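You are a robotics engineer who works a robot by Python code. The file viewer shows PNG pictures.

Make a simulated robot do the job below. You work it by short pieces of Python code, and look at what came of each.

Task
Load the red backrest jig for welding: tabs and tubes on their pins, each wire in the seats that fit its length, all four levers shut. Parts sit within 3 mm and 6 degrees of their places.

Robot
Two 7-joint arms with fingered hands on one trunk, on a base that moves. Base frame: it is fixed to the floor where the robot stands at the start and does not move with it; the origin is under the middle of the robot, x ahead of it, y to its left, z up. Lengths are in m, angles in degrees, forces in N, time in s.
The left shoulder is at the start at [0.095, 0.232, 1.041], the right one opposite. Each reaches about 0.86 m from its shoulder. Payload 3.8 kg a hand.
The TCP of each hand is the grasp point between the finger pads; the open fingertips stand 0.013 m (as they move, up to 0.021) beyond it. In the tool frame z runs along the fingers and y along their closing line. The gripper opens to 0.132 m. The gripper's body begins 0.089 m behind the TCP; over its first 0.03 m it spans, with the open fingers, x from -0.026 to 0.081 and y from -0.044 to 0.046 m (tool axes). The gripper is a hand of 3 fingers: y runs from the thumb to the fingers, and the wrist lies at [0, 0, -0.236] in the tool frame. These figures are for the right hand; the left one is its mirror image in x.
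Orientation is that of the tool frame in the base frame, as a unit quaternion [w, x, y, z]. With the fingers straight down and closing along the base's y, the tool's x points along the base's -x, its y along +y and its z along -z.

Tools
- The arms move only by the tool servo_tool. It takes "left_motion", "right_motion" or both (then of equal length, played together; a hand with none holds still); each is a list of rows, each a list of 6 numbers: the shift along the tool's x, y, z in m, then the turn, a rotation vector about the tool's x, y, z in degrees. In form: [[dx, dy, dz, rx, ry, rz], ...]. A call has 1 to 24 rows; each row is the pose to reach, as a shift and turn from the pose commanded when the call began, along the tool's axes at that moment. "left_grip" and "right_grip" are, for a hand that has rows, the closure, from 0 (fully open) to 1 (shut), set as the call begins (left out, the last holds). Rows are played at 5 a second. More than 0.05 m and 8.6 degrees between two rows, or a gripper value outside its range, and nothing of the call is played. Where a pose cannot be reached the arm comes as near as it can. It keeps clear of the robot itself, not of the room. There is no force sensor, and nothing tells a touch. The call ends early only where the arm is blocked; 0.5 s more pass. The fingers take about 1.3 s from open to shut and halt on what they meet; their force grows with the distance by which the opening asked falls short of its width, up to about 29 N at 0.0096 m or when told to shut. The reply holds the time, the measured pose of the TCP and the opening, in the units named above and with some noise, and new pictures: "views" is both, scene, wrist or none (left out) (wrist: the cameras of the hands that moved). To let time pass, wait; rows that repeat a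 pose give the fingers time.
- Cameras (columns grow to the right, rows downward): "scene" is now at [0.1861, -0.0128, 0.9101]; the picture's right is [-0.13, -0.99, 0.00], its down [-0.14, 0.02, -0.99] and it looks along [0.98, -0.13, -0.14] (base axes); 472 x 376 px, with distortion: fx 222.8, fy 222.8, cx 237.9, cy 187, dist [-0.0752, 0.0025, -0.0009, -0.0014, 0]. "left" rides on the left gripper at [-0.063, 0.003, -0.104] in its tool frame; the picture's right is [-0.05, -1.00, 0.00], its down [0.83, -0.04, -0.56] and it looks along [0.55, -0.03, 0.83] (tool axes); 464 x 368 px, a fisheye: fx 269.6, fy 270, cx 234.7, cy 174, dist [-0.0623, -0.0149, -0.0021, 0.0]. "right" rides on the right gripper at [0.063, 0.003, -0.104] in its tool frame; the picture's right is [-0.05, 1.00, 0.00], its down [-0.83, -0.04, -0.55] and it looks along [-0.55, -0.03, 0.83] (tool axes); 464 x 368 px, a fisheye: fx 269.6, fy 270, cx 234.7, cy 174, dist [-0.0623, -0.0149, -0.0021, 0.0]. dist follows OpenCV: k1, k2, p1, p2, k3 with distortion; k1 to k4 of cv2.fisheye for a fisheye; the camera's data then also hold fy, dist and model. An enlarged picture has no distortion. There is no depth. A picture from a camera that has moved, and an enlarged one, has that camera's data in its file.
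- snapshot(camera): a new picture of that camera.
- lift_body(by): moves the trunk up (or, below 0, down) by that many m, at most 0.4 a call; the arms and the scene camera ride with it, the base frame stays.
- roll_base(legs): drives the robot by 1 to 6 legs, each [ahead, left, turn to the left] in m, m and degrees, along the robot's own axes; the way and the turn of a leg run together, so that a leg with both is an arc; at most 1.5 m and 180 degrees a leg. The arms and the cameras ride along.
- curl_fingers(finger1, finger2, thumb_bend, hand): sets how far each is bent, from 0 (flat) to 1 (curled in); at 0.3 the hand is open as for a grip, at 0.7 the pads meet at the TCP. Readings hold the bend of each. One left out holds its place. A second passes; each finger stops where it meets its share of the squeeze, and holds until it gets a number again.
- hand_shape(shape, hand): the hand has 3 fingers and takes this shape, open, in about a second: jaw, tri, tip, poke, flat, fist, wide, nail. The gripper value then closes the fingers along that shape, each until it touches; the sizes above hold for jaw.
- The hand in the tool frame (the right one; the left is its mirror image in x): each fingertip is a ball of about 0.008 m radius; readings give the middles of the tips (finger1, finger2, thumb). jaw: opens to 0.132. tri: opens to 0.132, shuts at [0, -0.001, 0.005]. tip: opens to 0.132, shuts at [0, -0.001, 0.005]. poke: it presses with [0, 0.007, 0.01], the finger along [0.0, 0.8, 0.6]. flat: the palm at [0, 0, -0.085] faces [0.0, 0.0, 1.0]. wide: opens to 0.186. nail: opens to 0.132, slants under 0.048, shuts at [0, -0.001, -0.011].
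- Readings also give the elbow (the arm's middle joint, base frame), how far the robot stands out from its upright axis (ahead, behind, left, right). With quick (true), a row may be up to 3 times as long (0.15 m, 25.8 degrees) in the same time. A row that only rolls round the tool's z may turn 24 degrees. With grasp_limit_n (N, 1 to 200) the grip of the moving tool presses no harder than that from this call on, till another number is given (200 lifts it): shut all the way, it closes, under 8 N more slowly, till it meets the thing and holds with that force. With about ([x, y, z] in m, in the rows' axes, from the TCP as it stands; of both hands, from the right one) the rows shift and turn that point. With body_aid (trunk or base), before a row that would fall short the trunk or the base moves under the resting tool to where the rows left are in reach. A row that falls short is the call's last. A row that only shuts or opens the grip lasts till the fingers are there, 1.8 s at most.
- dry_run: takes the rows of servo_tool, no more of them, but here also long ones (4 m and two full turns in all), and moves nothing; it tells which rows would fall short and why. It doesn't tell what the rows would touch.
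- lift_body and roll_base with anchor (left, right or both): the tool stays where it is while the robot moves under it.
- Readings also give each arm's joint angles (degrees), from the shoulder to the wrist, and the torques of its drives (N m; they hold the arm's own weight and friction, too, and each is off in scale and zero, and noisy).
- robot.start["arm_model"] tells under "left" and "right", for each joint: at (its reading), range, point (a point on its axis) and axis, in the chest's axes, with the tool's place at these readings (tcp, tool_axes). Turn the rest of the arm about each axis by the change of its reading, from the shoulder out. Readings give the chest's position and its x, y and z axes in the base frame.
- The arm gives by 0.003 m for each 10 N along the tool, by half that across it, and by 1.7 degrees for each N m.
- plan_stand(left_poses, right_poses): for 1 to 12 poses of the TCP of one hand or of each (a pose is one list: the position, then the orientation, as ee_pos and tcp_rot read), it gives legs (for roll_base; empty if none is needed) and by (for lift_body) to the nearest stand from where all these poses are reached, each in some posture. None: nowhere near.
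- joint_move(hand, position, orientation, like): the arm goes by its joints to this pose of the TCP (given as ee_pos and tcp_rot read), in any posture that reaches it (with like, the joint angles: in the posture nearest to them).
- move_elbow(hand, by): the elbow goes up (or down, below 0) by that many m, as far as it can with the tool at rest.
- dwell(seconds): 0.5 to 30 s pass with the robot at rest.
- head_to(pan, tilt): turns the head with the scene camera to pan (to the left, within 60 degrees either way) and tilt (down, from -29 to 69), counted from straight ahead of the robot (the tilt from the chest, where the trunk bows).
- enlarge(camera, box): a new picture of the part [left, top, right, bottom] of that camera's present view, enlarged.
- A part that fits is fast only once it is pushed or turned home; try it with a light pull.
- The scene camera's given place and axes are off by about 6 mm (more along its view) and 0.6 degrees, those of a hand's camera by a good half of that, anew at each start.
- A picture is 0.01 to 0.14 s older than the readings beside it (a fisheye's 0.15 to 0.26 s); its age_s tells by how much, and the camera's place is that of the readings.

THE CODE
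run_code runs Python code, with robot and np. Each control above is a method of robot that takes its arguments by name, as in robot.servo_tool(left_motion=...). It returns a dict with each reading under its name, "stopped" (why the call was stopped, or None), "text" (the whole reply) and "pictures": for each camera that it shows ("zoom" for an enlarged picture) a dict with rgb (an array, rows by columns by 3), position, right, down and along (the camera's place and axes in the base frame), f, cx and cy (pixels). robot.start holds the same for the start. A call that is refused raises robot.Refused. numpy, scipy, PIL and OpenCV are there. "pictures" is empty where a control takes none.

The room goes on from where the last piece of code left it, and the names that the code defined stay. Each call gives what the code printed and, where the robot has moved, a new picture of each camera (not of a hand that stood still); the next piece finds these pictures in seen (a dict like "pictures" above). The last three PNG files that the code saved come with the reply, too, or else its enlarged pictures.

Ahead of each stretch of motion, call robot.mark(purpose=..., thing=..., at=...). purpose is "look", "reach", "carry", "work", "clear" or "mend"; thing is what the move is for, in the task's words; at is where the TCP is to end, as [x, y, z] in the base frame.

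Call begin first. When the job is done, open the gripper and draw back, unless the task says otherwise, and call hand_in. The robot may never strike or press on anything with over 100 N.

Request:
begin()

```text
The code runs in /workdir/runs/start0.
clock: 0.0
left_ee_pos: [0.5257, 0.261, 1.0641]
left_tcp_rot: [0.0, 0.001, 1.0, 0.001]
left_opening: 0.1318
left_shape: jaw
left_bend: [0.3, 0.3, 0.3]
left_fingertips: [[-0.0113, 0.0734, 0.0051], [0.0118, 0.0739, 0.0056], [-0.0001, -0.0748, 0.0038]]
left_joint angles: [151.2, -4.1, 91.2, 83.4, -109.3, -115.2, 36.5]
left_joint torques: [15.67, 3.43, -6.54, -1.84, -0.05, 0.1, 0.13]
left_elbow: [0.344, 0.0676, 1.1641]
right_ee_pos: [0.2847, -0.1095, 1.097]
right_tcp_rot: [0.0, 0.001, 1.0, 0.001]
right_opening: 0.1318
right_shape: jaw
right_bend: [0.3, 0.3, 0.3]
right_fingertips: [[0.0114, 0.0741, 0.005], [-0.0118, 0.0741, 0.0047], [-0.0003, -0.0748, 0.0035]]
right_joint angles: [142.9, 60.7, -45.3, 118.2, 138.8, -113.2, 17.7]
right_joint torques: [10.27, 1.15, 3.91, -2.99, 0.04, 0.0, 0.02]
right_elbow: [0.3438, -0.3662, 1.196]
trunk travel left (down, up): [-0.325, 0.157]
robot x, y, heading: [0.0023, -0.0035, 0.5]
stands out: [0.613, 0.283, 0.345, 0.441]
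chest position: [0.0504, 0.0006, 1.026]
chest axes: [[0.8578, 0.0, -0.514], [0.0, 1.0, 0.0], [0.514, 0.0, 0.8578]]
head pan, tilt: [-7.5, 8.0]
at 0 s; pictures: scene, right, left
```

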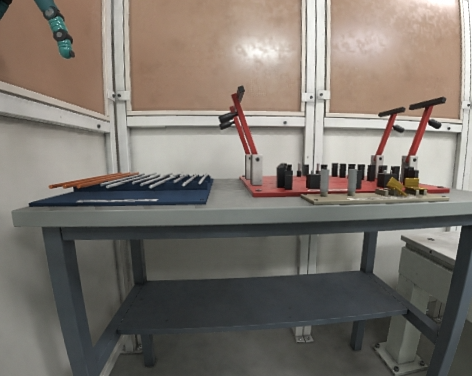

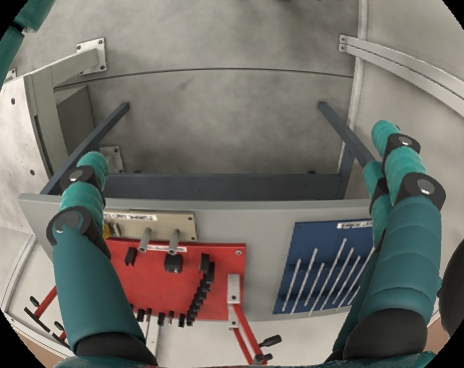

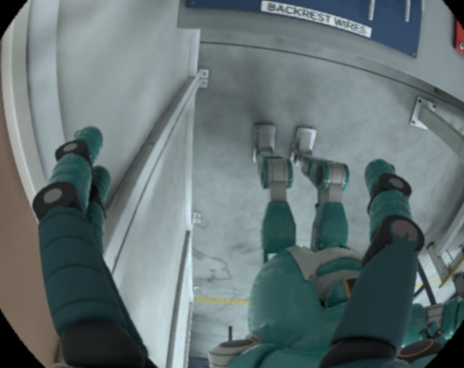

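```python
import json
print({k:(v if k not in('pictures',) else None) for k,v in robot.start.items() if k not in ('text',)})
from PIL import Image
def save(p,name,scale=1):
    im=Image.fromarray(np.asarray(p['rgb']).astype(np.uint8))
    if scale!=1: im=im.resize((im.width*scale,im.height*scale),Image.LANCZOS)
    im.save(name)
for k,p in robot.start['pictures'].items():
    print(k,{a:b for a,b in p.items() if a!='rgb'})
r=robot.enlarge(camera='scene',box=[200,70,472,230]); save(r['pictures']['zoom'],'a.png')
print({a:b for a,b in r['pictures']['zoom'].items() if a!='rgb'}, r['pictures']['zoom']['rgb'].shape)
r=robot.enlarge(camera='right',box=[20,180,280,368]); save(r['pictures']['zoom'],'b.png')
r=robot.enlarge(camera='right',box=[240,190,420,340]); save(r['pictures']['zoom'],'c.png')
```

```text
{'stopped': None, 'clock': 0.0, 'left_ee_pos': [0.5257, 0.261, 1.0641], 'left_tcp_rot': [0.0, 0.001, 1.0, 0.001], 'left_opening': 0.1318, 'left_shape': 'jaw', 'left_bend': [0.3, 0.3, 0.3], 'left_fingertips': [[-0.0113, 0.0734, 0.0051], [0.0118, 0.0739, 0.0056], [-0.0001, -0.0748, 0.0038]], 'left_joint angles': [151.2, -4.1, 91.2, 83.4, -109.3, -115.2, 36.5], 'left_joint torques': [15.67, 3.43, -6.54, -1.84, -0.05, 0.1, 0.13], 'left_elbow': [0.344, 0.0676, 1.1641], 'right_ee_pos': [0.2847, -0.1095, 1.097], 'right_tcp_rot': [0.0, 0.001, 1.0, 0.001], 'right_opening': 0.1318, 'right_shape': 'jaw', 'right_bend': [0.3, 0.3, 0.3], 'right_fingertips': [[0.0114, 0.0741, 0.005], [-0.0118, 0.0741, 0.0047], [-0.0003, -0.0748, 0.0035]], 'right_joint angles': [142.9, 60.7, -45.3, 118.2, 138.8, -113.2, 17.7], 'right_joint torques': [10.27, 1.15, 3.91, -2.99, 0.04, 0.0, 0.02], 'right_elbow': [0.3438, -0.3662, 1.196], 'trunk travel left (down, up)': [-0.325, 0.157], 'robot x, y, heading': [0.0023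, -0.0035, 0.5], 'stands out': [0.613, 0.283, 0.345, 0.441], 'chest position': [0.0504, 0.0006, 1.026], 'chest axes': [[0.8578, 0.0, -0.514], [0.0, 1.0, 0.0], [0.514, 0.0, 0.8578]], 'head pan, tilt': [-7.5, 8.0], 'pictures': None, 'arm_model': {'left': {'at': [151.17, -4.07, 91.25, 83.42, -109.32, -115.17, 36.51], 'range': [[-66.0, 170.0], [-23.0, 147.0], [-147.0, 147.0], [2.0, 144.0], [-164.0, 164.0], [-115.0, 115.0], [-172.0, 172.0]], 'point': [[0.02, 0.1739, 0.0], [0.0298, 0.2316, 0.0366], [0.0733, 0.1748, 0.1016], [0.1805, 0.0658, 0.2703], [0.2162, 0.115, 0.3493], [0.2656, 0.2621, 0.4792], [0.2939, 0.2621, 0.4321]], 'axis': [[0.0, -0.9553, -0.2955], [-0.8761, -0.1425, 0.4606], [-0.4494, 0.5876, -0.6729], [-0.8721, -0.1251, 0.4731], [-0.2441, -0.7268, -0.6421], [0.6889, -0.5959, 0.4127], [-0.514, 0.0, 0.8578]], 'slides': [False, False, False, False, False, False, False], 'tcp': [0.3871, 0.2621, 0.2765], 'tool_axes': [[-0.8578, 0.0013, -0.514], [0.0011, 1.0, 0.0007], [0.514, 0.0, -0.8578]]}, 'right': {'at': [142.93, 60.73, -45.27, 118.15, 138.76, -113.17, 17.67], 'range': [[-66.0, 170.0], [-23.0, 147.0], [-147.0, 147.0], [2.0, 144.0], [-164.0, 164.0], [-115.0, 115.0], [-172.0, 172.0]], 'point': [[0.02, -0.1739, 0.0], [0.0323, -0.2321, 0.035], [0.0746, -0.2792, 0.1082], [0.1653, -0.3675, 0.2973], [0.131, -0.2865, 0.3444], [0.0417, -0.1093, 0.3839], [0.07, -0.1092, 0.3368]], 'axis': [[0.0, -0.9553, 0.2955], [0.7979, -0.1781, -0.5759], [0.437, -0.4872, 0.7561], [-0.8591, -0.4751, 0.1904], [-0.4411, 0.8759, 0.1953], [0.8171, 0.302, 0.4911], [0.5148, 0.0012, -0.8573]], 'slides': [False, False, False, False, False, False, False], 'tcp': [0.1634, -0.109, 0.1813], 'tool_axes': [[-0.8573, 0.0016, -0.5148], [0.0008, 1.0, 0.0019], [0.5148, 0.0012, -0.8573]]}}}
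scene {'position': array([ 0.1861, -0.0128,  0.9101]), 'right': array([-0.1297, -0.9916,  0.    ]), 'down': array([-0.1372,  0.0179, -0.9904]), 'along': array([ 0.982 , -0.1284, -0.1383]), 'f': 222.8, 'cx': 237.9, 'cy': 187.0, 'fy': 222.8, 'dist': array([-0.0752,  0.0025, -0.0009, -0.0014,  0.    ]), 'model': 'radial', 'age_s': 0.042}
right {'position': array([ 0.2184, -0.1072,  1.2012]), 'right': array([0.0536, 0.9986, 0.0011]), 'down': array([ 0.8298, -0.045 ,  0.5562]), 'along': array([ 0.5555, -0.0289, -0.831 ]), 'f': 269.6, 'cx': 234.7, 'cy': 174.0, 'fy': 270.0, 'dist': array([-0.0623, -0.0149, -0.0021,  0.    ]), 'model': 'fisheye', 'age_s': 0.164}
left {'position': array([0.5876, 0.2655, 1.1671]), 'right': array([ 5.070e-02, -9.987e-01, -7.000e-04]), 'down': array([-0.83  , -0.0425,  0.5562]), 'along': array([-0.5554, -0.0276, -0.8311]), 'f': 269.6, 'cx': 234.7, 'cy': 174.0, 'fy': 270.0, 'dist': array([-0.0623, -0.0149, -0.0021,  0.    ]), 'model': 'fisheye', 'age_s': 0.222}
{'position': array([ 0.1861, -0.0128,  0.9101]), 'right': array([-0.1297, -0.9916,  0.    ]), 'down': array([-0.1372,  0.0179, -0.9904]), 'along': array([ 0.982 , -0.1284, -0.1383]), 'f': 340.3, 'cx': 59.0, 'cy': 253.7, 'age_s': 0.042} (376, 472, 3)
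at 0 s; pictures: a.png, b.png, c.png
```

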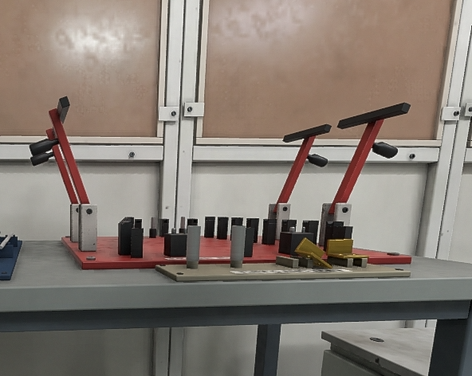

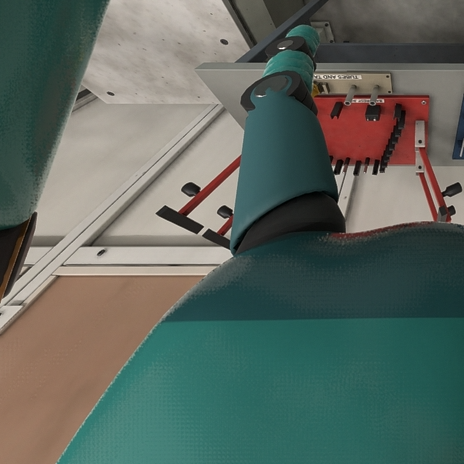

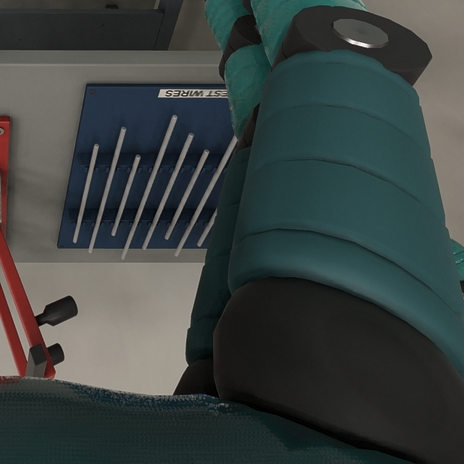

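```python
def zoom(cam,box,name=None,scale=2):
    r=robot.enlarge(camera=cam,box=[int(b) for b in box]); p=r['pictures']['zoom']
    if name: save(p,name,scale)
    return p
z1=zoom('scene',[230,140,350,220],'a.png')
z2=zoom('scene',[340,140,460,220],'b.png')
z3=zoom('scene',[20,150,220,230],'c.png')
```

```text
at 0 s; pictures: a.png, b.png, c.png
```

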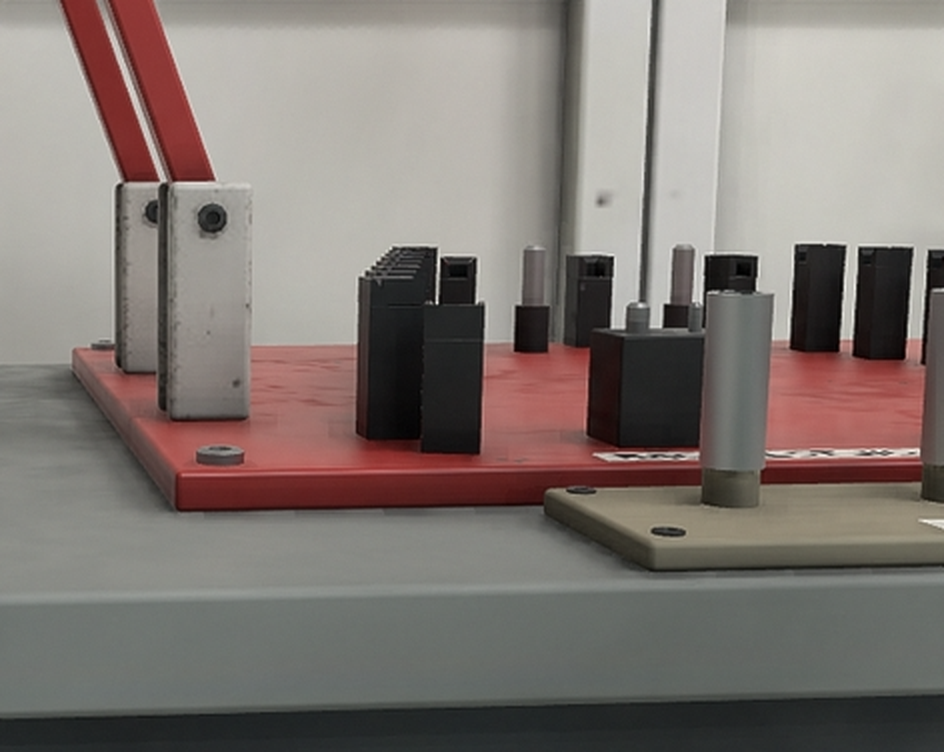

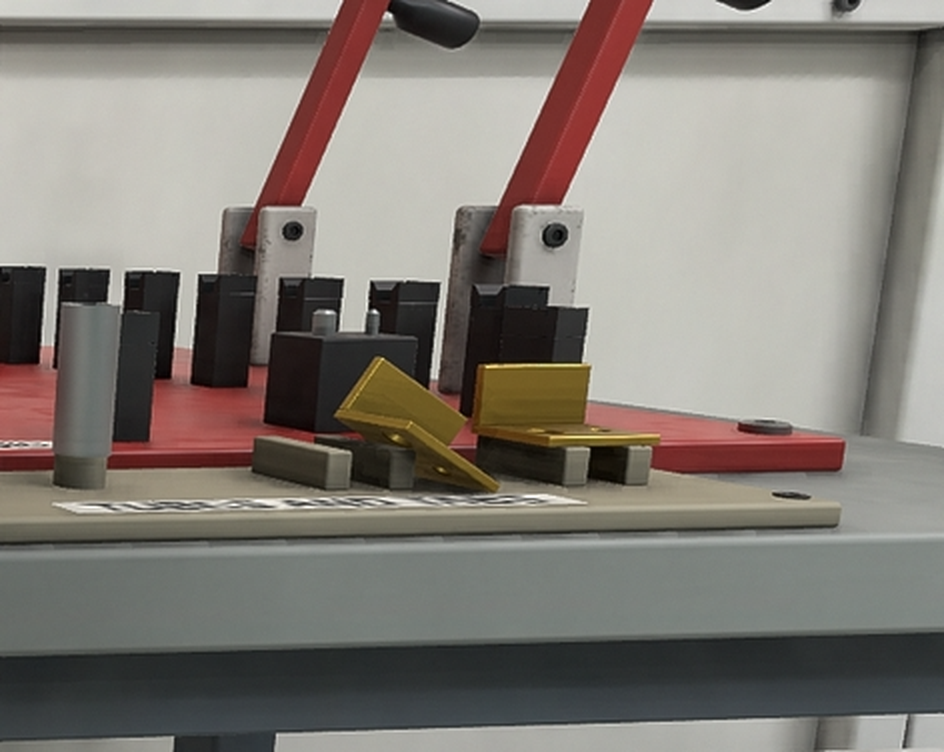

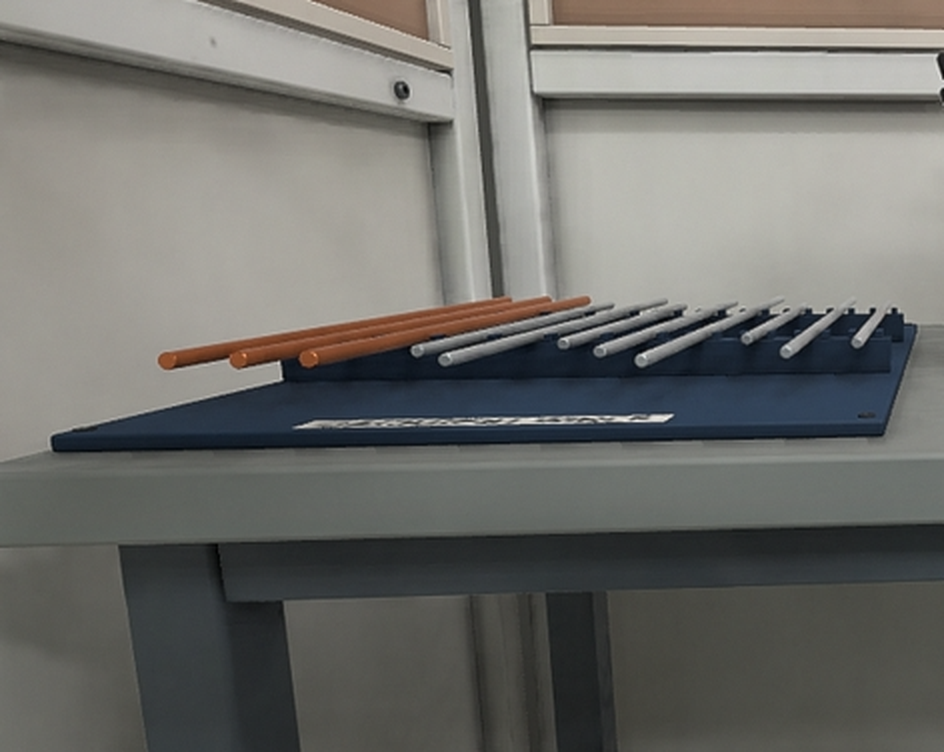

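```python
import cv2, pickle
from scipy.spatial.transform import Rotation as Rot
np.set_printoptions(precision=4,suppress=True,linewidth=160)
def ray(p,uv):
    uv=np.array(uv,float)
    K=np.array([[p['f'],0,p['cx']],[0,p.get('fy',p['f']),p['cy']],[0,0,1]])
    m=p.get('model')
    if m=='fisheye': n=cv2.fisheye.undistortPoints(uv.reshape(1,1,2),K,np.array(p['dist'],float)).ravel()
    elif m=='radial': n=cv2.undistortPointsIter(uv.reshape(1,1,2),K,np.array(p['dist'],float),None,None,(3,100,1e-9)).ravel()
    else: n=np.array([(uv[0]-p['cx'])/p['f'],(uv[1]-p['cy'])/p.get('fy',p['f'])])
    d=n[0]*np.array(p['right'])+n[1]*np.array(p['down'])+np.array(p['along'])
    return np.array(p['position'],float),d/np.linalg.norm(d)
def proj(p,X):
    X=np.atleast_2d(np.array(X,float))-np.array(p['position'])
    c=np.stack([X@p['right'],X@p['down'],X@p['along']],1)
    K=np.array([[p['f'],0,p['cx']],[0,p.get('fy',p['f']),p['cy']],[0,0,1]])
    m=p.get('model')
    if m=='fisheye': u=cv2.fisheye.projectPoints(c.reshape(-1,1,3),np.zeros(3),np.zeros(3),K,np.array(p['dist'],float))[0].reshape(-1,2)
    elif m=='radial': u=cv2.projectPoints(c,np.zeros(3),np.zeros(3),K,np.array(p['dist'],float))[0].reshape(-1,2)
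    else: u=np.stack([c[:,0]/c[:,2]*K[0,0]+K[0,2],c[:,1]/c[:,2]*K[1,1]+K[1,2]],1)
    return u if len(u)>1 else u[0]
def onz(p,uv,z):
    o,d=ray(p,uv); return o+d*(z-o[2])/d[2]
def tri(*obs):
    A=np.zeros((3,3));b=np.zeros(3);R=[ray(p,uv) for p,uv in obs]
    for o,d in R:
        M=np.eye(3)-np.outer(d,d);A+=M;b+=M@o
    X=np.linalg.solve(A,b)
    return X,[round(float(np.linalg.norm(np.cross(X-o,d))),4) for o,d in R]
S0=robot.start['pictures']
save(S0['scene'],'a.png',3); save(S0['right'],'b.png',3)
z4=zoom('right',[95,205,255,335],'c.png')
print({a:b for a,b in z4.items() if a!='rgb'})
```

```text
{'position': array([ 0.2184, -0.1072,  1.2012]), 'right': array([0.0536, 0.9986, 0.0011]), 'down': array([ 0.8298, -0.045 ,  0.5562]), 'along': array([ 0.5555, -0.0289, -0.831 ]), 'f': 573.3, 'cx': 413.0, 'cy': -39.1, 'age_s': 0.164}
at 0 s; pictures: a.png, b.png, c.png
```

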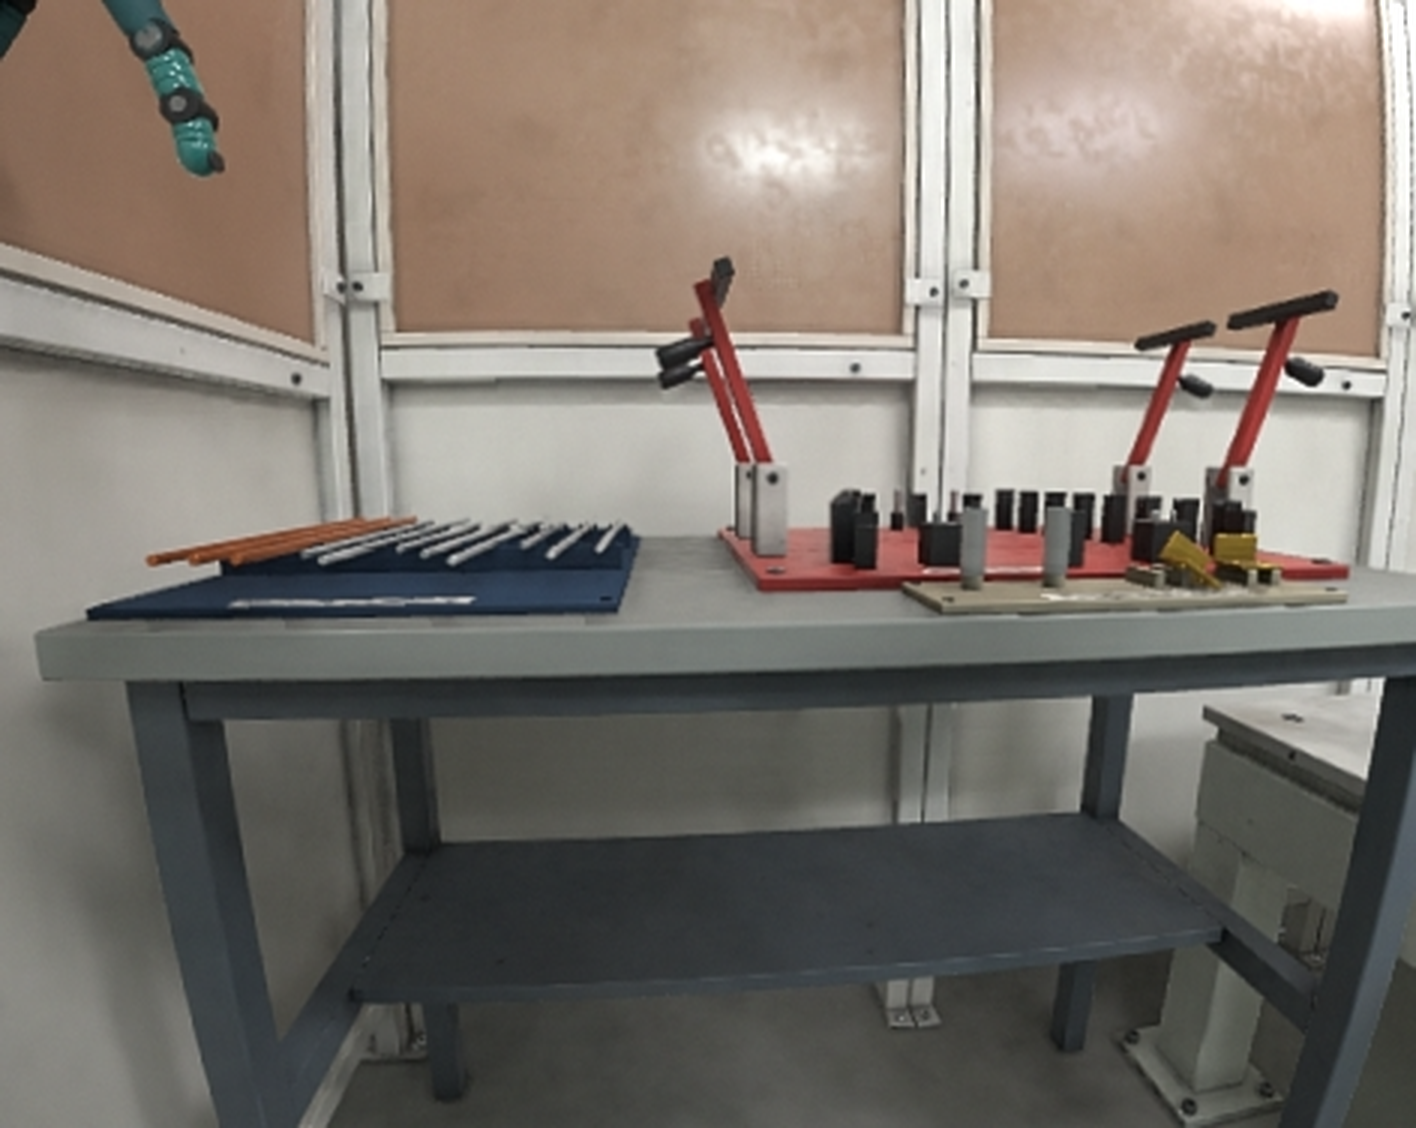

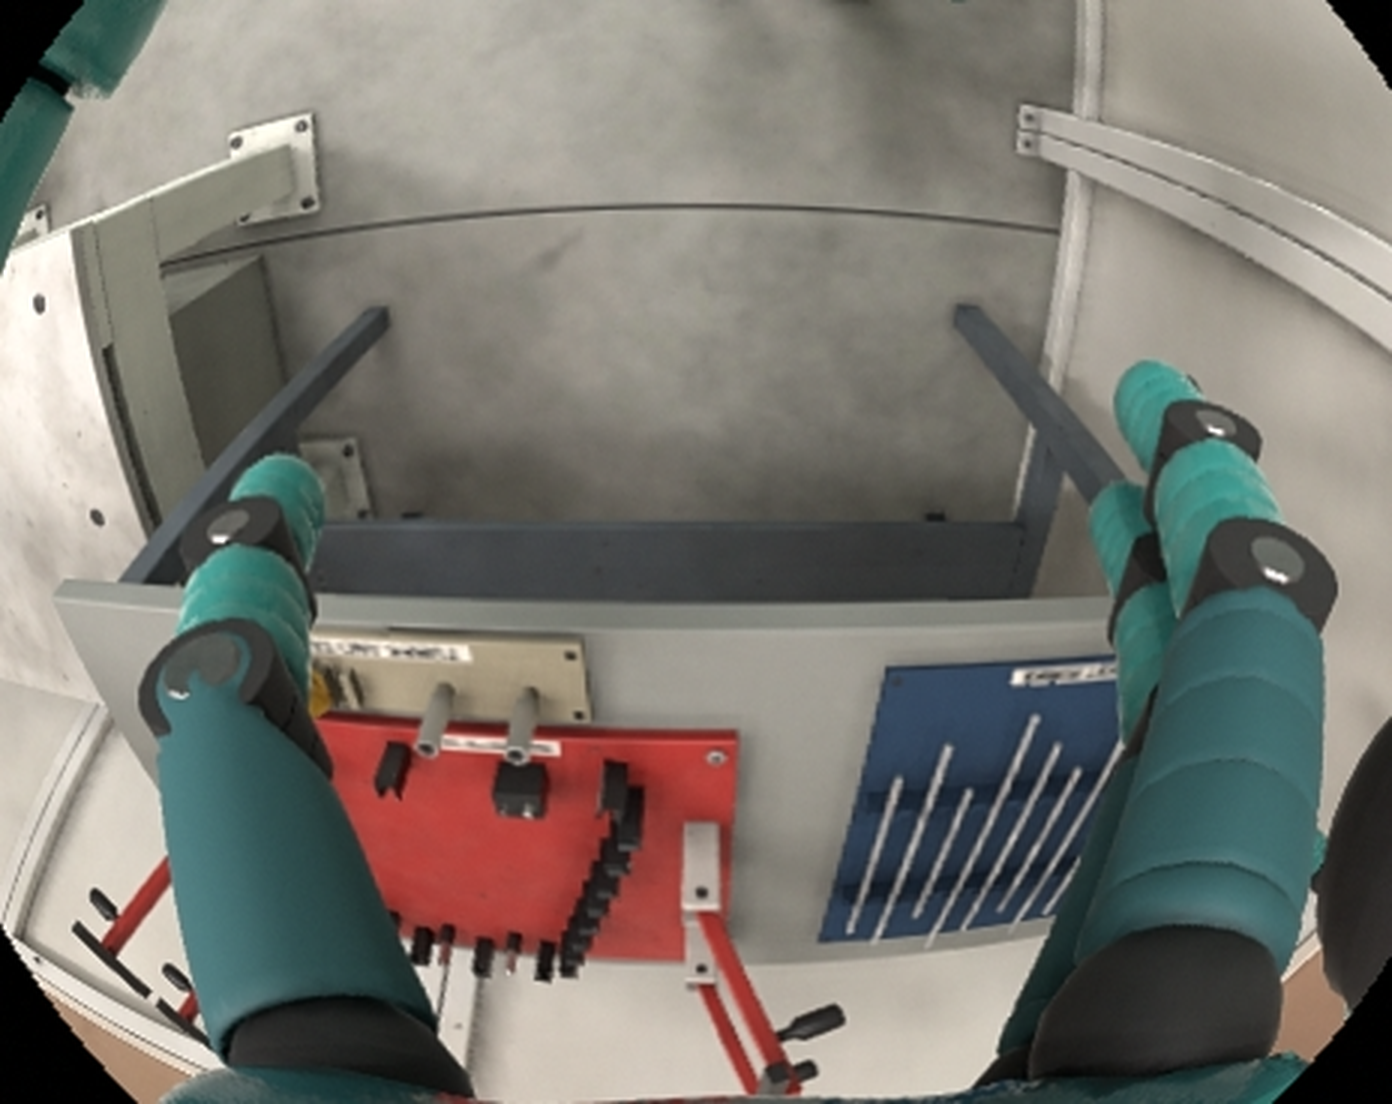

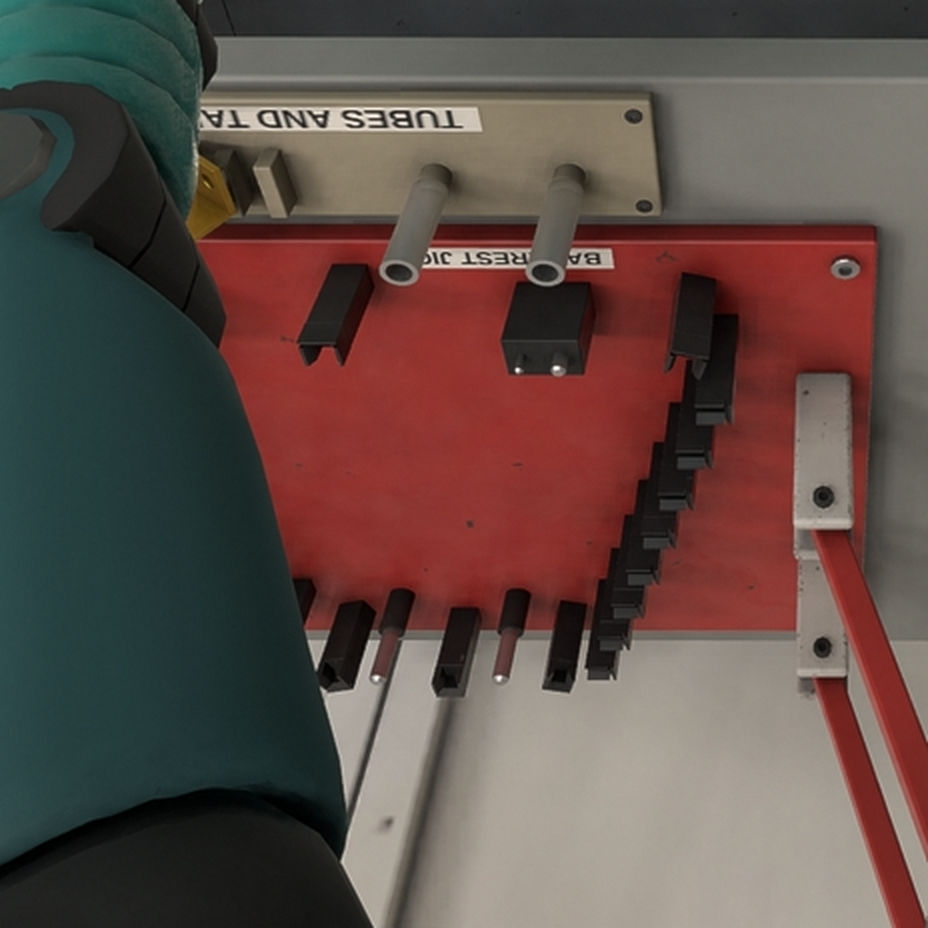

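```python
def h(u,v,s=2): return ((u+.5)/s-.5,(v+.5)/s-.5)
print('red FL',tri((z1,h(178,475)),(z4,h(876,240))))
print('red screw FL',tri((z1,h(220,452)),(z4,h(846,269))))
print('tray screw F',tri((z1,h(668,531)),(z4,h(633,116))))
print('tray screw B',tri((z1,h(581,490)),(z4,h(644,206))))
print('tube1 top',tri((z1,h(740,293)),(z4,h(545,271))))
print('tube2 top',tri((z2,h(91,303)),(z4,h(399,271))))
print('tab pin big',tri((z1,h(638,303)),(z4,h(558,369))))
print('tab pin small',tri((z1,h(696,303)),(z4,h(519,369))))
print('tube pin L',tri((z1,h(534,247)),(z4,h(500,679))))
print('tube pin R',tri((z1,h(683,245)),(z4,h(376,679))))
print('lever bolt1',tri((z1,h(211,218)),(z4,h(823,496))))
print('lever bolt2',tri((z1,h(153,212)),(z4,h(822,647))))
for nm,uv in dict(redFR=(1347,566),redBL=(719,531),blueFL=(88,610),blueFR=(617,603),blueBR=(640,537),tabL=(38,631),trayFR=(1348,591)).items():
    print(nm,onz(S0['scene'],h(*uv,3),0.81),onz(S0['scene'],h(*uv,3),0.80))
```

```text
red FL (array([ 0.648 , -0.1062,  0.8321]), [0.0001, 0.0001])
red screw FL (array([ 0.6631, -0.1213,  0.8361]), [0.0001, 0.0001])
tray screw F (array([ 0.5651, -0.2097,  0.8297]), [0.0011, 0.0011])
tray screw B (array([ 0.6218, -0.2131,  0.8298]), [0.0008, 0.0008])
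tube1 top (array([ 0.5998, -0.244 ,  0.8842]), [0.0012, 0.0012])
tube2 top (array([ 0.5959, -0.3043,  0.8849]), [0.0016, 0.0016])
tab pin big (array([ 0.6768, -0.2543,  0.8766]), [0.0013, 0.0013])
tab pin small (array([ 0.6759, -0.2723,  0.8766]), [0.0012, 0.0012])
tube pin L (array([ 0.9621, -0.3405,  0.8843]), [0.0011, 0.0011])
tube pin R (array([ 0.9571, -0.4132,  0.8849]), [0.0018, 0.0018])
lever bolt1 (array([ 0.7448, -0.1363,  0.9016]), [0.0004, 0.0004])
lever bolt2 (array([ 0.8934, -0.1447,  0.9018]), [0.0008, 0.0008])
redFR [ 0.768 -0.802  0.81 ] [ 0.8262 -0.8809  0.8   ]
redBL [ 1.2563 -0.1598  0.81  ] [ 1.3633 -0.1745  0.8   ]
blueFL [0.6971 0.3919 0.81  ] [0.7481 0.4324 0.8   ]
blueFR [ 0.6849 -0.0038  0.81  ] [ 0.7348 -0.0029  0.8   ]
blueBR [ 1.1764 -0.0308  0.81  ] [ 1.2753 -0.0326  0.8   ]
tabL [0.628  0.3736 0.81  ] [0.6721 0.4122 0.8   ]
trayFR [ 0.6388 -0.6319  0.81  ] [ 0.6841 -0.6938  0.8   ]
at 0 s; pictures: none, as the robot has not moved
```

```python
AM=robot.start['arm_model']
def q2R(q): return Rot.from_quat([q[1],q[2],q[3],q[0]]).as_matrix()
def R2q(R):
    q=Rot.from_matrix(R).as_quat(); return [float(q[3]),float(q[0]),float(q[1]),float(q[2])]
def fk_chest(hand,q,full=False):
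    m=AM[hand]; R=np.eye(3); t=np.zeros(3); pts=[];axs=[]
    for i in range(7):
        a=np.array(m['axis'][i]);a=a/np.linalg.norm(a);p=np.array(m['point'][i])
        pts.append(R@p+t);axs.append(R@a)
        Ri=Rot.from_rotvec(a*np.radians(q[i]-m['at'][i])).as_matrix()
        t=R@(p-Ri@p)+t; R=R@Ri
    P=R@np.array(m['tcp'])+t; Rt=R@np.array(m['tool_axes']).T
    return (P,Rt,np.array(pts),np.array(axs)) if full else (P,Rt)
C0=np.array(robot.start['chest position']); CR0=np.array(robot.start['chest axes']).T
for hd in('left','right'):
    P,Rt,pts,axs=fk_chest(hd,AM[hd]['at'],True); print(C0+CR0@P,CR0@Rt); print((C0+pts@CR0.T))
def Rdown(yaw):  # yaw 0: tool y along base +y
    return Rot.from_euler('z',yaw,degrees=True).as_matrix()@np.array([[-1,0,0],[0,1,0],[0,0,-1.]])
def pose(p,R): return [float(x) for x in p]+R2q(R)
print(robot.plan_stand(right_poses=[pose([0.96,-0.41,0.88],Rdown(0)),pose([0.6,-0.3,0.87],Rdown(0)),pose([0.6,-0.5,0.85],Rdown(0))])['text'])
print(robot.plan_stand(left_poses=[pose([0.78,0.3,0.86],Rdown(0)),pose([0.92,-0.33,0.87],Rdown(-90)),pose([0.7,-0.35,0.87],Rdown(-90))])['text'])
print(robot.plan_stand(left_poses=[pose([0.78,0.3,0.86],Rdown(180)),pose([0.92,-0.33,0.87],Rdown(90)),pose([0.7,-0.35,0.87],Rdown(90))])['text'])
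```

```text
[0.5246 0.2627 1.0642] [[-1.      0.0013 -0.    ]
 [ 0.0013  1.      0.    ]
 [-0.      0.     -1.    ]]
[[0.0676 0.1745 1.0157]
 [0.0948 0.2322 1.0421]
 [0.1655 0.1754 1.0755]
 [0.3442 0.0664 1.1651]
 [0.4154 0.1156 1.2145]
 [0.5245 0.2627 1.3005]
 [0.5246 0.2627 1.2456]]
[ 0.2838 -0.1084  1.0975] [[-1.      0.0017  0.0009]
 [ 0.0016  1.      0.0012]
 [-0.0009  0.0012 -1.    ]]
[[ 0.0676 -0.1733  1.0157]
 [ 0.0961 -0.2315  1.0394]
 [ 0.17   -0.2786  1.0805]
 [ 0.345  -0.3669  1.1961]
 [ 0.3398 -0.2859  1.2541]
 [ 0.2835 -0.1087  1.3339]
 [ 0.2836 -0.1086  1.2789]]
legs: [[0.3, -0.15, 0.0], [0.0, 0.0, 15.0]]
by: -0.1
legs: [[0.375, -0.225, 0.0], [0.0, 0.0, -15.0]]
by: 0.0
legs: [[0.375, -0.225, 0.0], [0.0, 0.0, -15.0]]
by: 0.0
at 0 s; pictures: scene
```

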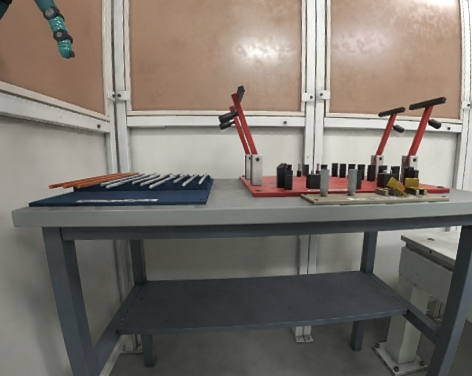

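```python
robot.mark(purpose='look',thing='red backrest jig and its parts',at=[0.285,-0.11,1.25])
r=robot.lift_body(by=0.15); print(r['text'])
r=robot.head_to(pan=-18,tilt=25); print(r['text'])
S1=r['pictures']['scene']; print({a:b for a,b in S1.items() if a!='rgb'})
```

```text
clock: 2.5
left_ee_pos: [0.5276, 0.2622, 1.2102]
left_tcp_rot: [-0.001, 0.0, 1.0, 0.001]
left_opening: 0.1318
left_shape: jaw
left_bend: [0.3, 0.3, 0.3]
left_fingertips: [[-0.0113, 0.0734, 0.0051], [0.0118, 0.0739, 0.0056], [-0.0001, -0.0748, 0.0038]]
left_joint angles: [126.8, -1.2, 96.7, 65.2, -100.6, -114.8, 48.7]
left_joint torques: [17.11, 3.74, -6.37, -0.86, -0.13, 0.04, 0.08]
left_elbow: [0.31, 0.1063, 1.3162]
right_ee_pos: [0.2866, -0.1086, 1.2453]
right_tcp_rot: [-0.003, 0.0, 1.0, 0.001]
right_opening: 0.1318
right_shape: jaw
right_bend: [0.3, 0.3, 0.3]
right_fingertips: [[0.0114, 0.0741, 0.005], [-0.0118, 0.0741, 0.0047], [-0.0003, -0.0748, 0.0035]]
right_joint angles: [114.4, 55.4, -44.9, 110.9, 128.8, -115.1, 5.9]
right_joint torques: [12.08, 2.87, 5.35, -2.18, 0.19, -0.09, 0.05]
right_elbow: [0.2891, -0.3713, 1.3384]
trunk travel left (down, up): [-0.475, 0.007]
robot x, y, heading: [0.0023, -0.0035, 0.5]
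stands out: [0.615, 0.28, 0.346, 0.443]
chest position: [-0.0098, 0.0002, 1.178]
chest axes: [[0.9875, 0.0, -0.1579], [0.0, 1.0, 0.0], [0.1579, 0.0001, 0.9875]]
head pan, tilt: [-7.5, 8.0]
clock: 3.6
left_ee_pos: [0.5247, 0.2634, 1.2119]
left_tcp_rot: [0.0, 0.001, 1.0, 0.001]
left_opening: 0.1318
left_shape: jaw
left_bend: [0.3, 0.3, 0.3]
left_fingertips: [[-0.0113, 0.0734, 0.0051], [0.0118, 0.0739, 0.0056], [-0.0001, -0.0748, 0.0038]]
left_joint angles: [126.9, -1.3, 96.6, 65.6, -100.6, -114.9, 48.6]
left_joint torques: [17.57, 4.62, -6.19, -1.39, -0.05, 0.08, 0.11]
left_elbow: [0.3021, 0.1086, 1.317]
right_ee_pos: [0.2848, -0.1098, 1.2465]
right_tcp_rot: [0.0, 0.0, 1.0, 0.001]
right_opening: 0.1318
right_shape: jaw
right_bend: [0.3, 0.3, 0.3]
right_fingertips: [[0.0114, 0.0741, 0.005], [-0.0118, 0.0741, 0.0047], [-0.0003, -0.0748, 0.0035]]
right_joint angles: [114.5, 55.5, -44.8, 111.1, 128.9, -115.2, 6.0]
right_joint torques: [12.12, 1.82, 5.41, -2.24, 0.06, -0.05, 0.04]
right_elbow: [0.2871, -0.3709, 1.3386]
trunk travel left (down, up): [-0.475, 0.007]
robot x, y, heading: [0.0023, -0.0035, 0.5]
stands out: [0.612, 0.28, 0.345, 0.443]
chest position: [-0.0111, -0.0003, 1.1784]
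chest axes: [[0.9878, 0.0, -0.156], [0.0, 1.0, 0.0], [0.156, 0.0, 0.9878]]
head pan, tilt: [-18.0, 25.0]
{'position': array([ 0.2008, -0.0301,  1.0642]), 'right': array([-0.3088, -0.9511,  0.    ]), 'down': array([-0.4022,  0.1306, -0.9062]), 'along': array([ 0.8619, -0.2798, -0.4229]), 'f': 222.8, 'cx': 237.9, 'cy': 187.0, 'fy': 222.8, 'dist': array([-0.0752,  0.0025, -0.0009, -0.0014,  0.    ]), 'model': 'radial', 'age_s': 0.041}
at 4 s; pictures: scene, right, left
```

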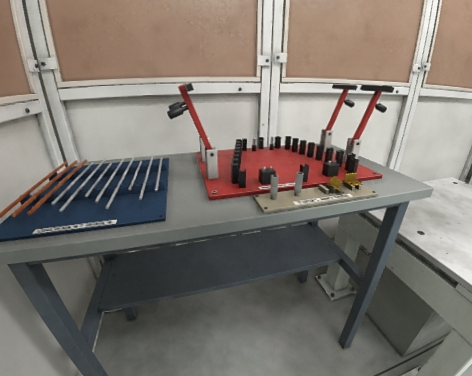

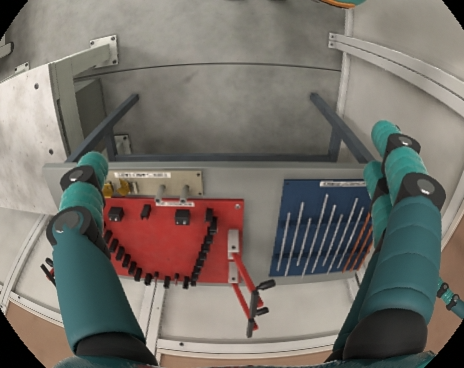

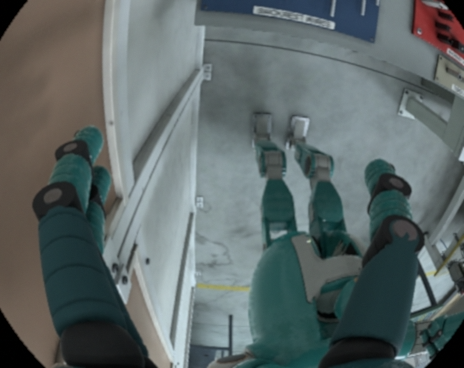

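```python
P1=dict(seen)
zA=zoom('scene',[195,120,300,205],'a.png')
zB=zoom('scene',[285,120,385,215],'b.png')
zC=zoom('scene',[0,140,180,240],'c.png')
zD=zoom('right',[265,170,380,285])
zE=zoom('right',[95,165,250,300])
```

```text
at 4 s; pictures: a.png, b.png, c.png
```

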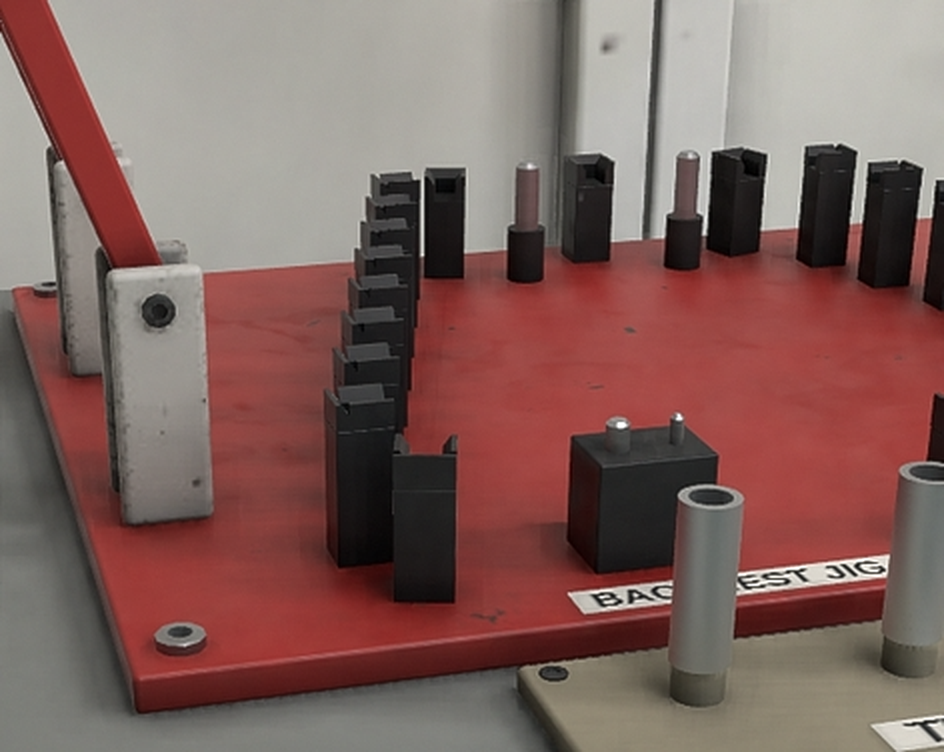

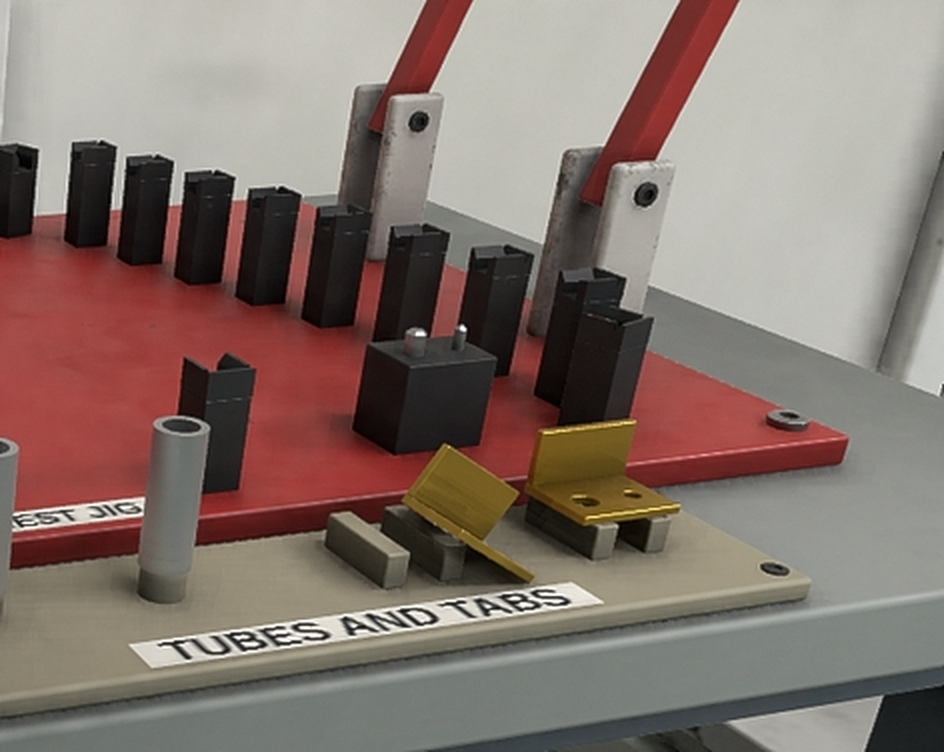

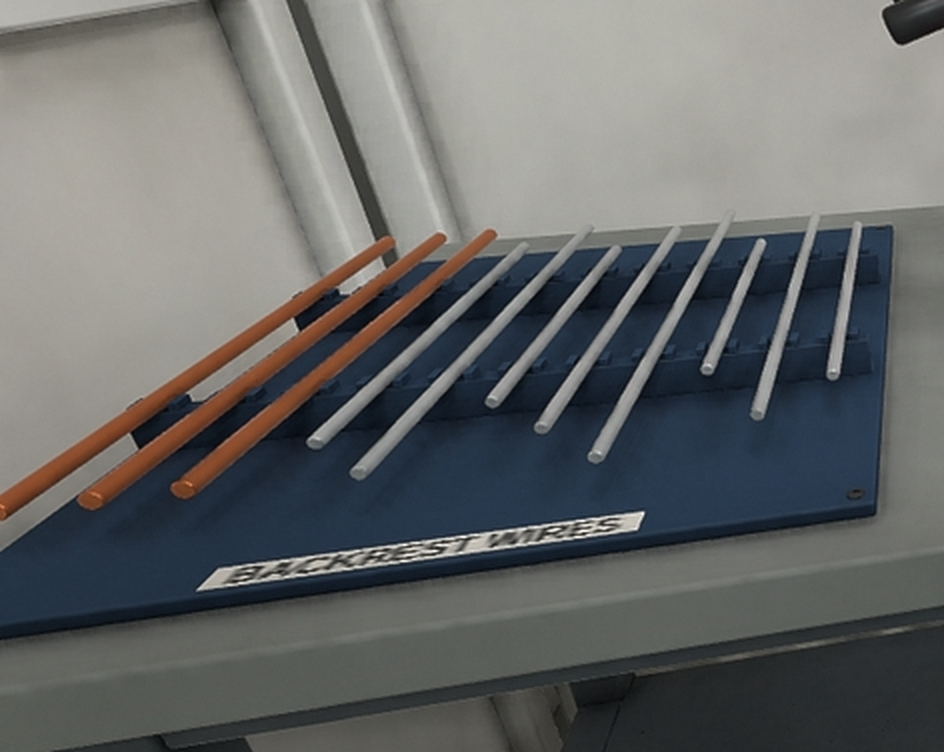

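```python
save(zD,'a.png',2);save(zE,'b.png',2); zF=zoom('scene',[315,160,375,205],'c.png')
```

```text
at 4 s; pictures: a.png, b.png, c.png
```

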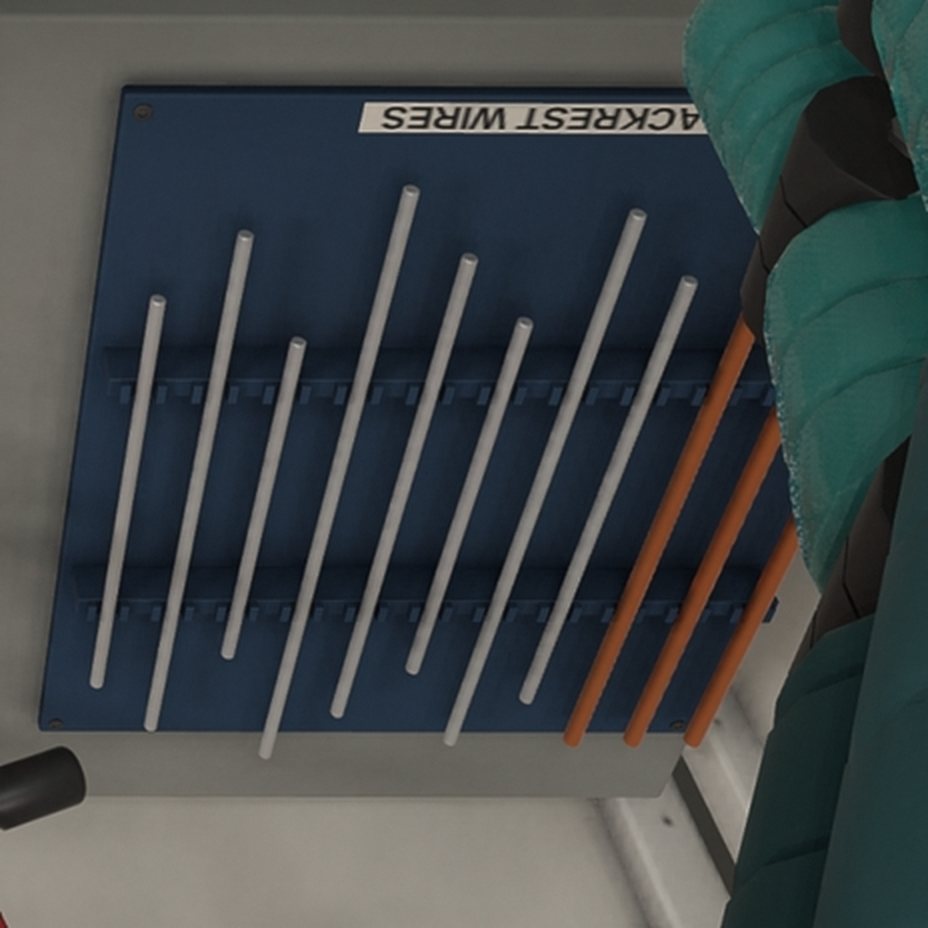

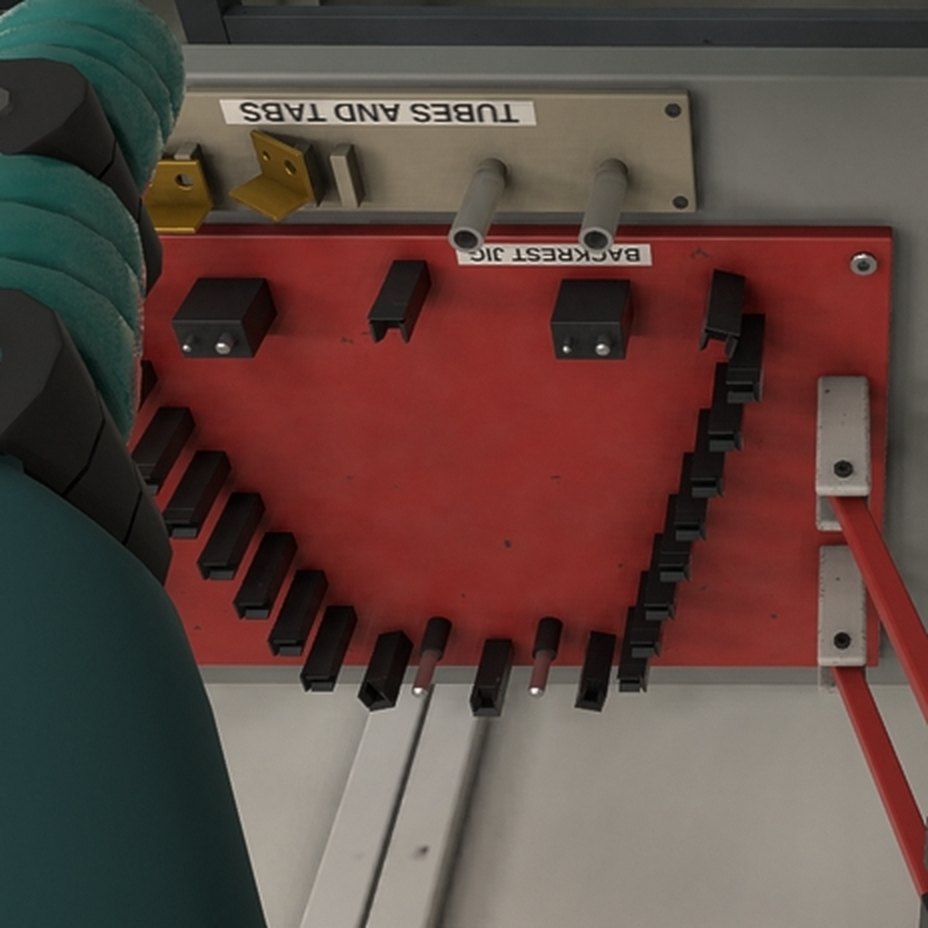

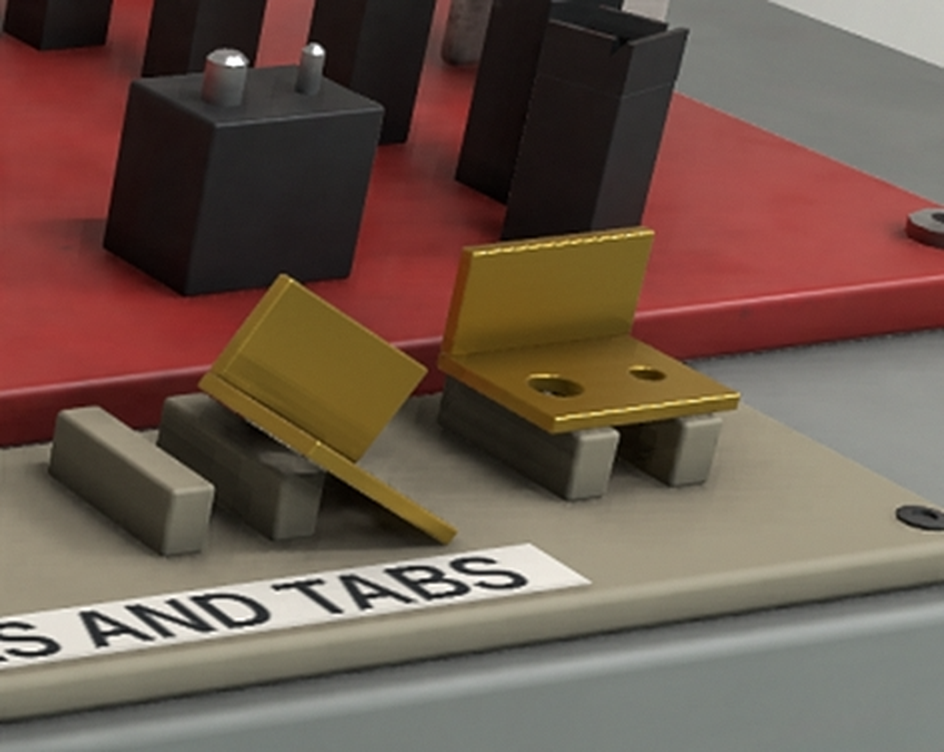

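```python
import time
nearC=[(833,376),(758,415),(708,370),(596,457),(542,429),(493,403),(359,474),(315,443)]
farC=[(857,224),(816,215),(762,242),(730,214),(676,229),(616,248),(588,229),(524,246)]
nearD=[(158,300),(245,235),(298,342),(411,190),(469,258),(525,322),(638,213),(689,281)]
farD=[(96,684),(150,727),(228,655),(265,754),(337,714),(412,670),(450,741),(526,700)]
for i in range(8):
    a,e1=tri((zC,h(*nearC[i])),(zD,h(*nearD[i]))); b,e2=tri((zC,h(*farC[i])),(zD,h(*farD[i])))
    print(i,a,b,round(np.linalg.norm(a-b),4),e1,e2)
for c,d in [((491,234),(571,742)),((440,238),(632,742)),((390,241),(692,743))]: print(tri((zC,h(*c)),(zD,h(*d))))
for c in [(184,489),(91,499),(0,513)]: print(onz(zC,h(*c),0.852))
print('pins',tri((zA,h(618,421)),(zE,h(603,349))),tri((zA,h(677,415)),(zE,h(568,349))))
print('pins2',tri((zB,h(415,331)),(zE,h(223,348))),tri((zB,h(461,327)),(zE,h(187,347))))
print('tubepins',tri((zA,h(527,165)),(zE,h(537,691))),tri((zA,h(688,153)),(zE,h(418,691))))
print('tubes',tri((zA,h(710,495)),(zE,h(596,239))),tri((zB,h(181,426)),(zE,h(466,239))))
zG=zoom('scene',[155,70,235,150],'a.png'); zH=zoom('scene',[315,70,405,150],'b.png'); zI=zoom('right',[215,240,295,340],'c.png')
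```

```text
0 [0.6857 0.0088 0.8459] [ 0.9359 -0.0053  0.8473] 0.2507 [0.0017, 0.0017] [0.0014, 0.0014]
1 [0.6528 0.0409 0.8462] [0.9756 0.0236 0.8452] 0.3232 [0.0018, 0.0018] [0.0016, 0.0016]
2 [0.7126 0.0683 0.8457] [0.9181 0.057  0.8462] 0.2058 [0.0019, 0.0019] [0.0021, 0.0021]
3 [0.6338 0.1032 0.8459] [1.0052 0.0847 0.8431] 0.3718 [0.0018, 0.0018] [0.0015, 0.0015]
4 [0.6713 0.1321 0.8446] [0.9697 0.1163 0.8454] 0.2988 [0.0019, 0.0019] [0.0017, 0.0017]
5 [0.708  0.161  0.8442] [0.9356 0.1483 0.8457] 0.228 [0.0021, 0.0021] [0.0018, 0.0018]
6 [0.652  0.1947 0.8441] [1.0008 0.1783 0.842 ] 0.3491 [0.0021, 0.0021] [0.0018, 0.0018]
7 [0.6897 0.2239 0.8435] [0.9658 0.2097 0.8438] 0.2765 [0.0019, 0.0019] [0.0019, 0.0019]
(array([1.0021, 0.2388, 0.844 ]), [0.0021, 0.0021])
(array([1.0047, 0.2703, 0.8434]), [0.0021, 0.0021])
(array([1.0068, 0.3006, 0.8437]), [0.0024, 0.0024])
[0.6432 0.2442 0.852 ]
[0.6454 0.2739 0.852 ]
[0.6439 0.3001 0.852 ]
pins (array([ 0.6805, -0.255 ,  0.8737]), [0.0005, 0.0005]) (array([ 0.6791, -0.2727,  0.874 ]), [0.0006, 0.0006])
pins2 (array([ 0.6692, -0.4463,  0.8746]), [0.0004, 0.0004]) (array([ 0.6671, -0.4641,  0.875 ]), [0.0003, 0.0003])
tubepins (array([ 0.9667, -0.3411,  0.88  ]), [0.0004, 0.0004]) (array([ 0.9618, -0.4146,  0.881 ]), [0.0004, 0.0004])
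tubes (array([ 0.6012, -0.2441,  0.8828]), [0.0002, 0.0002]) (array([ 0.5985, -0.305 ,  0.8822]), [0.0001, 0.0001])
at 4 s; pictures: a.png, b.png, c.png
```

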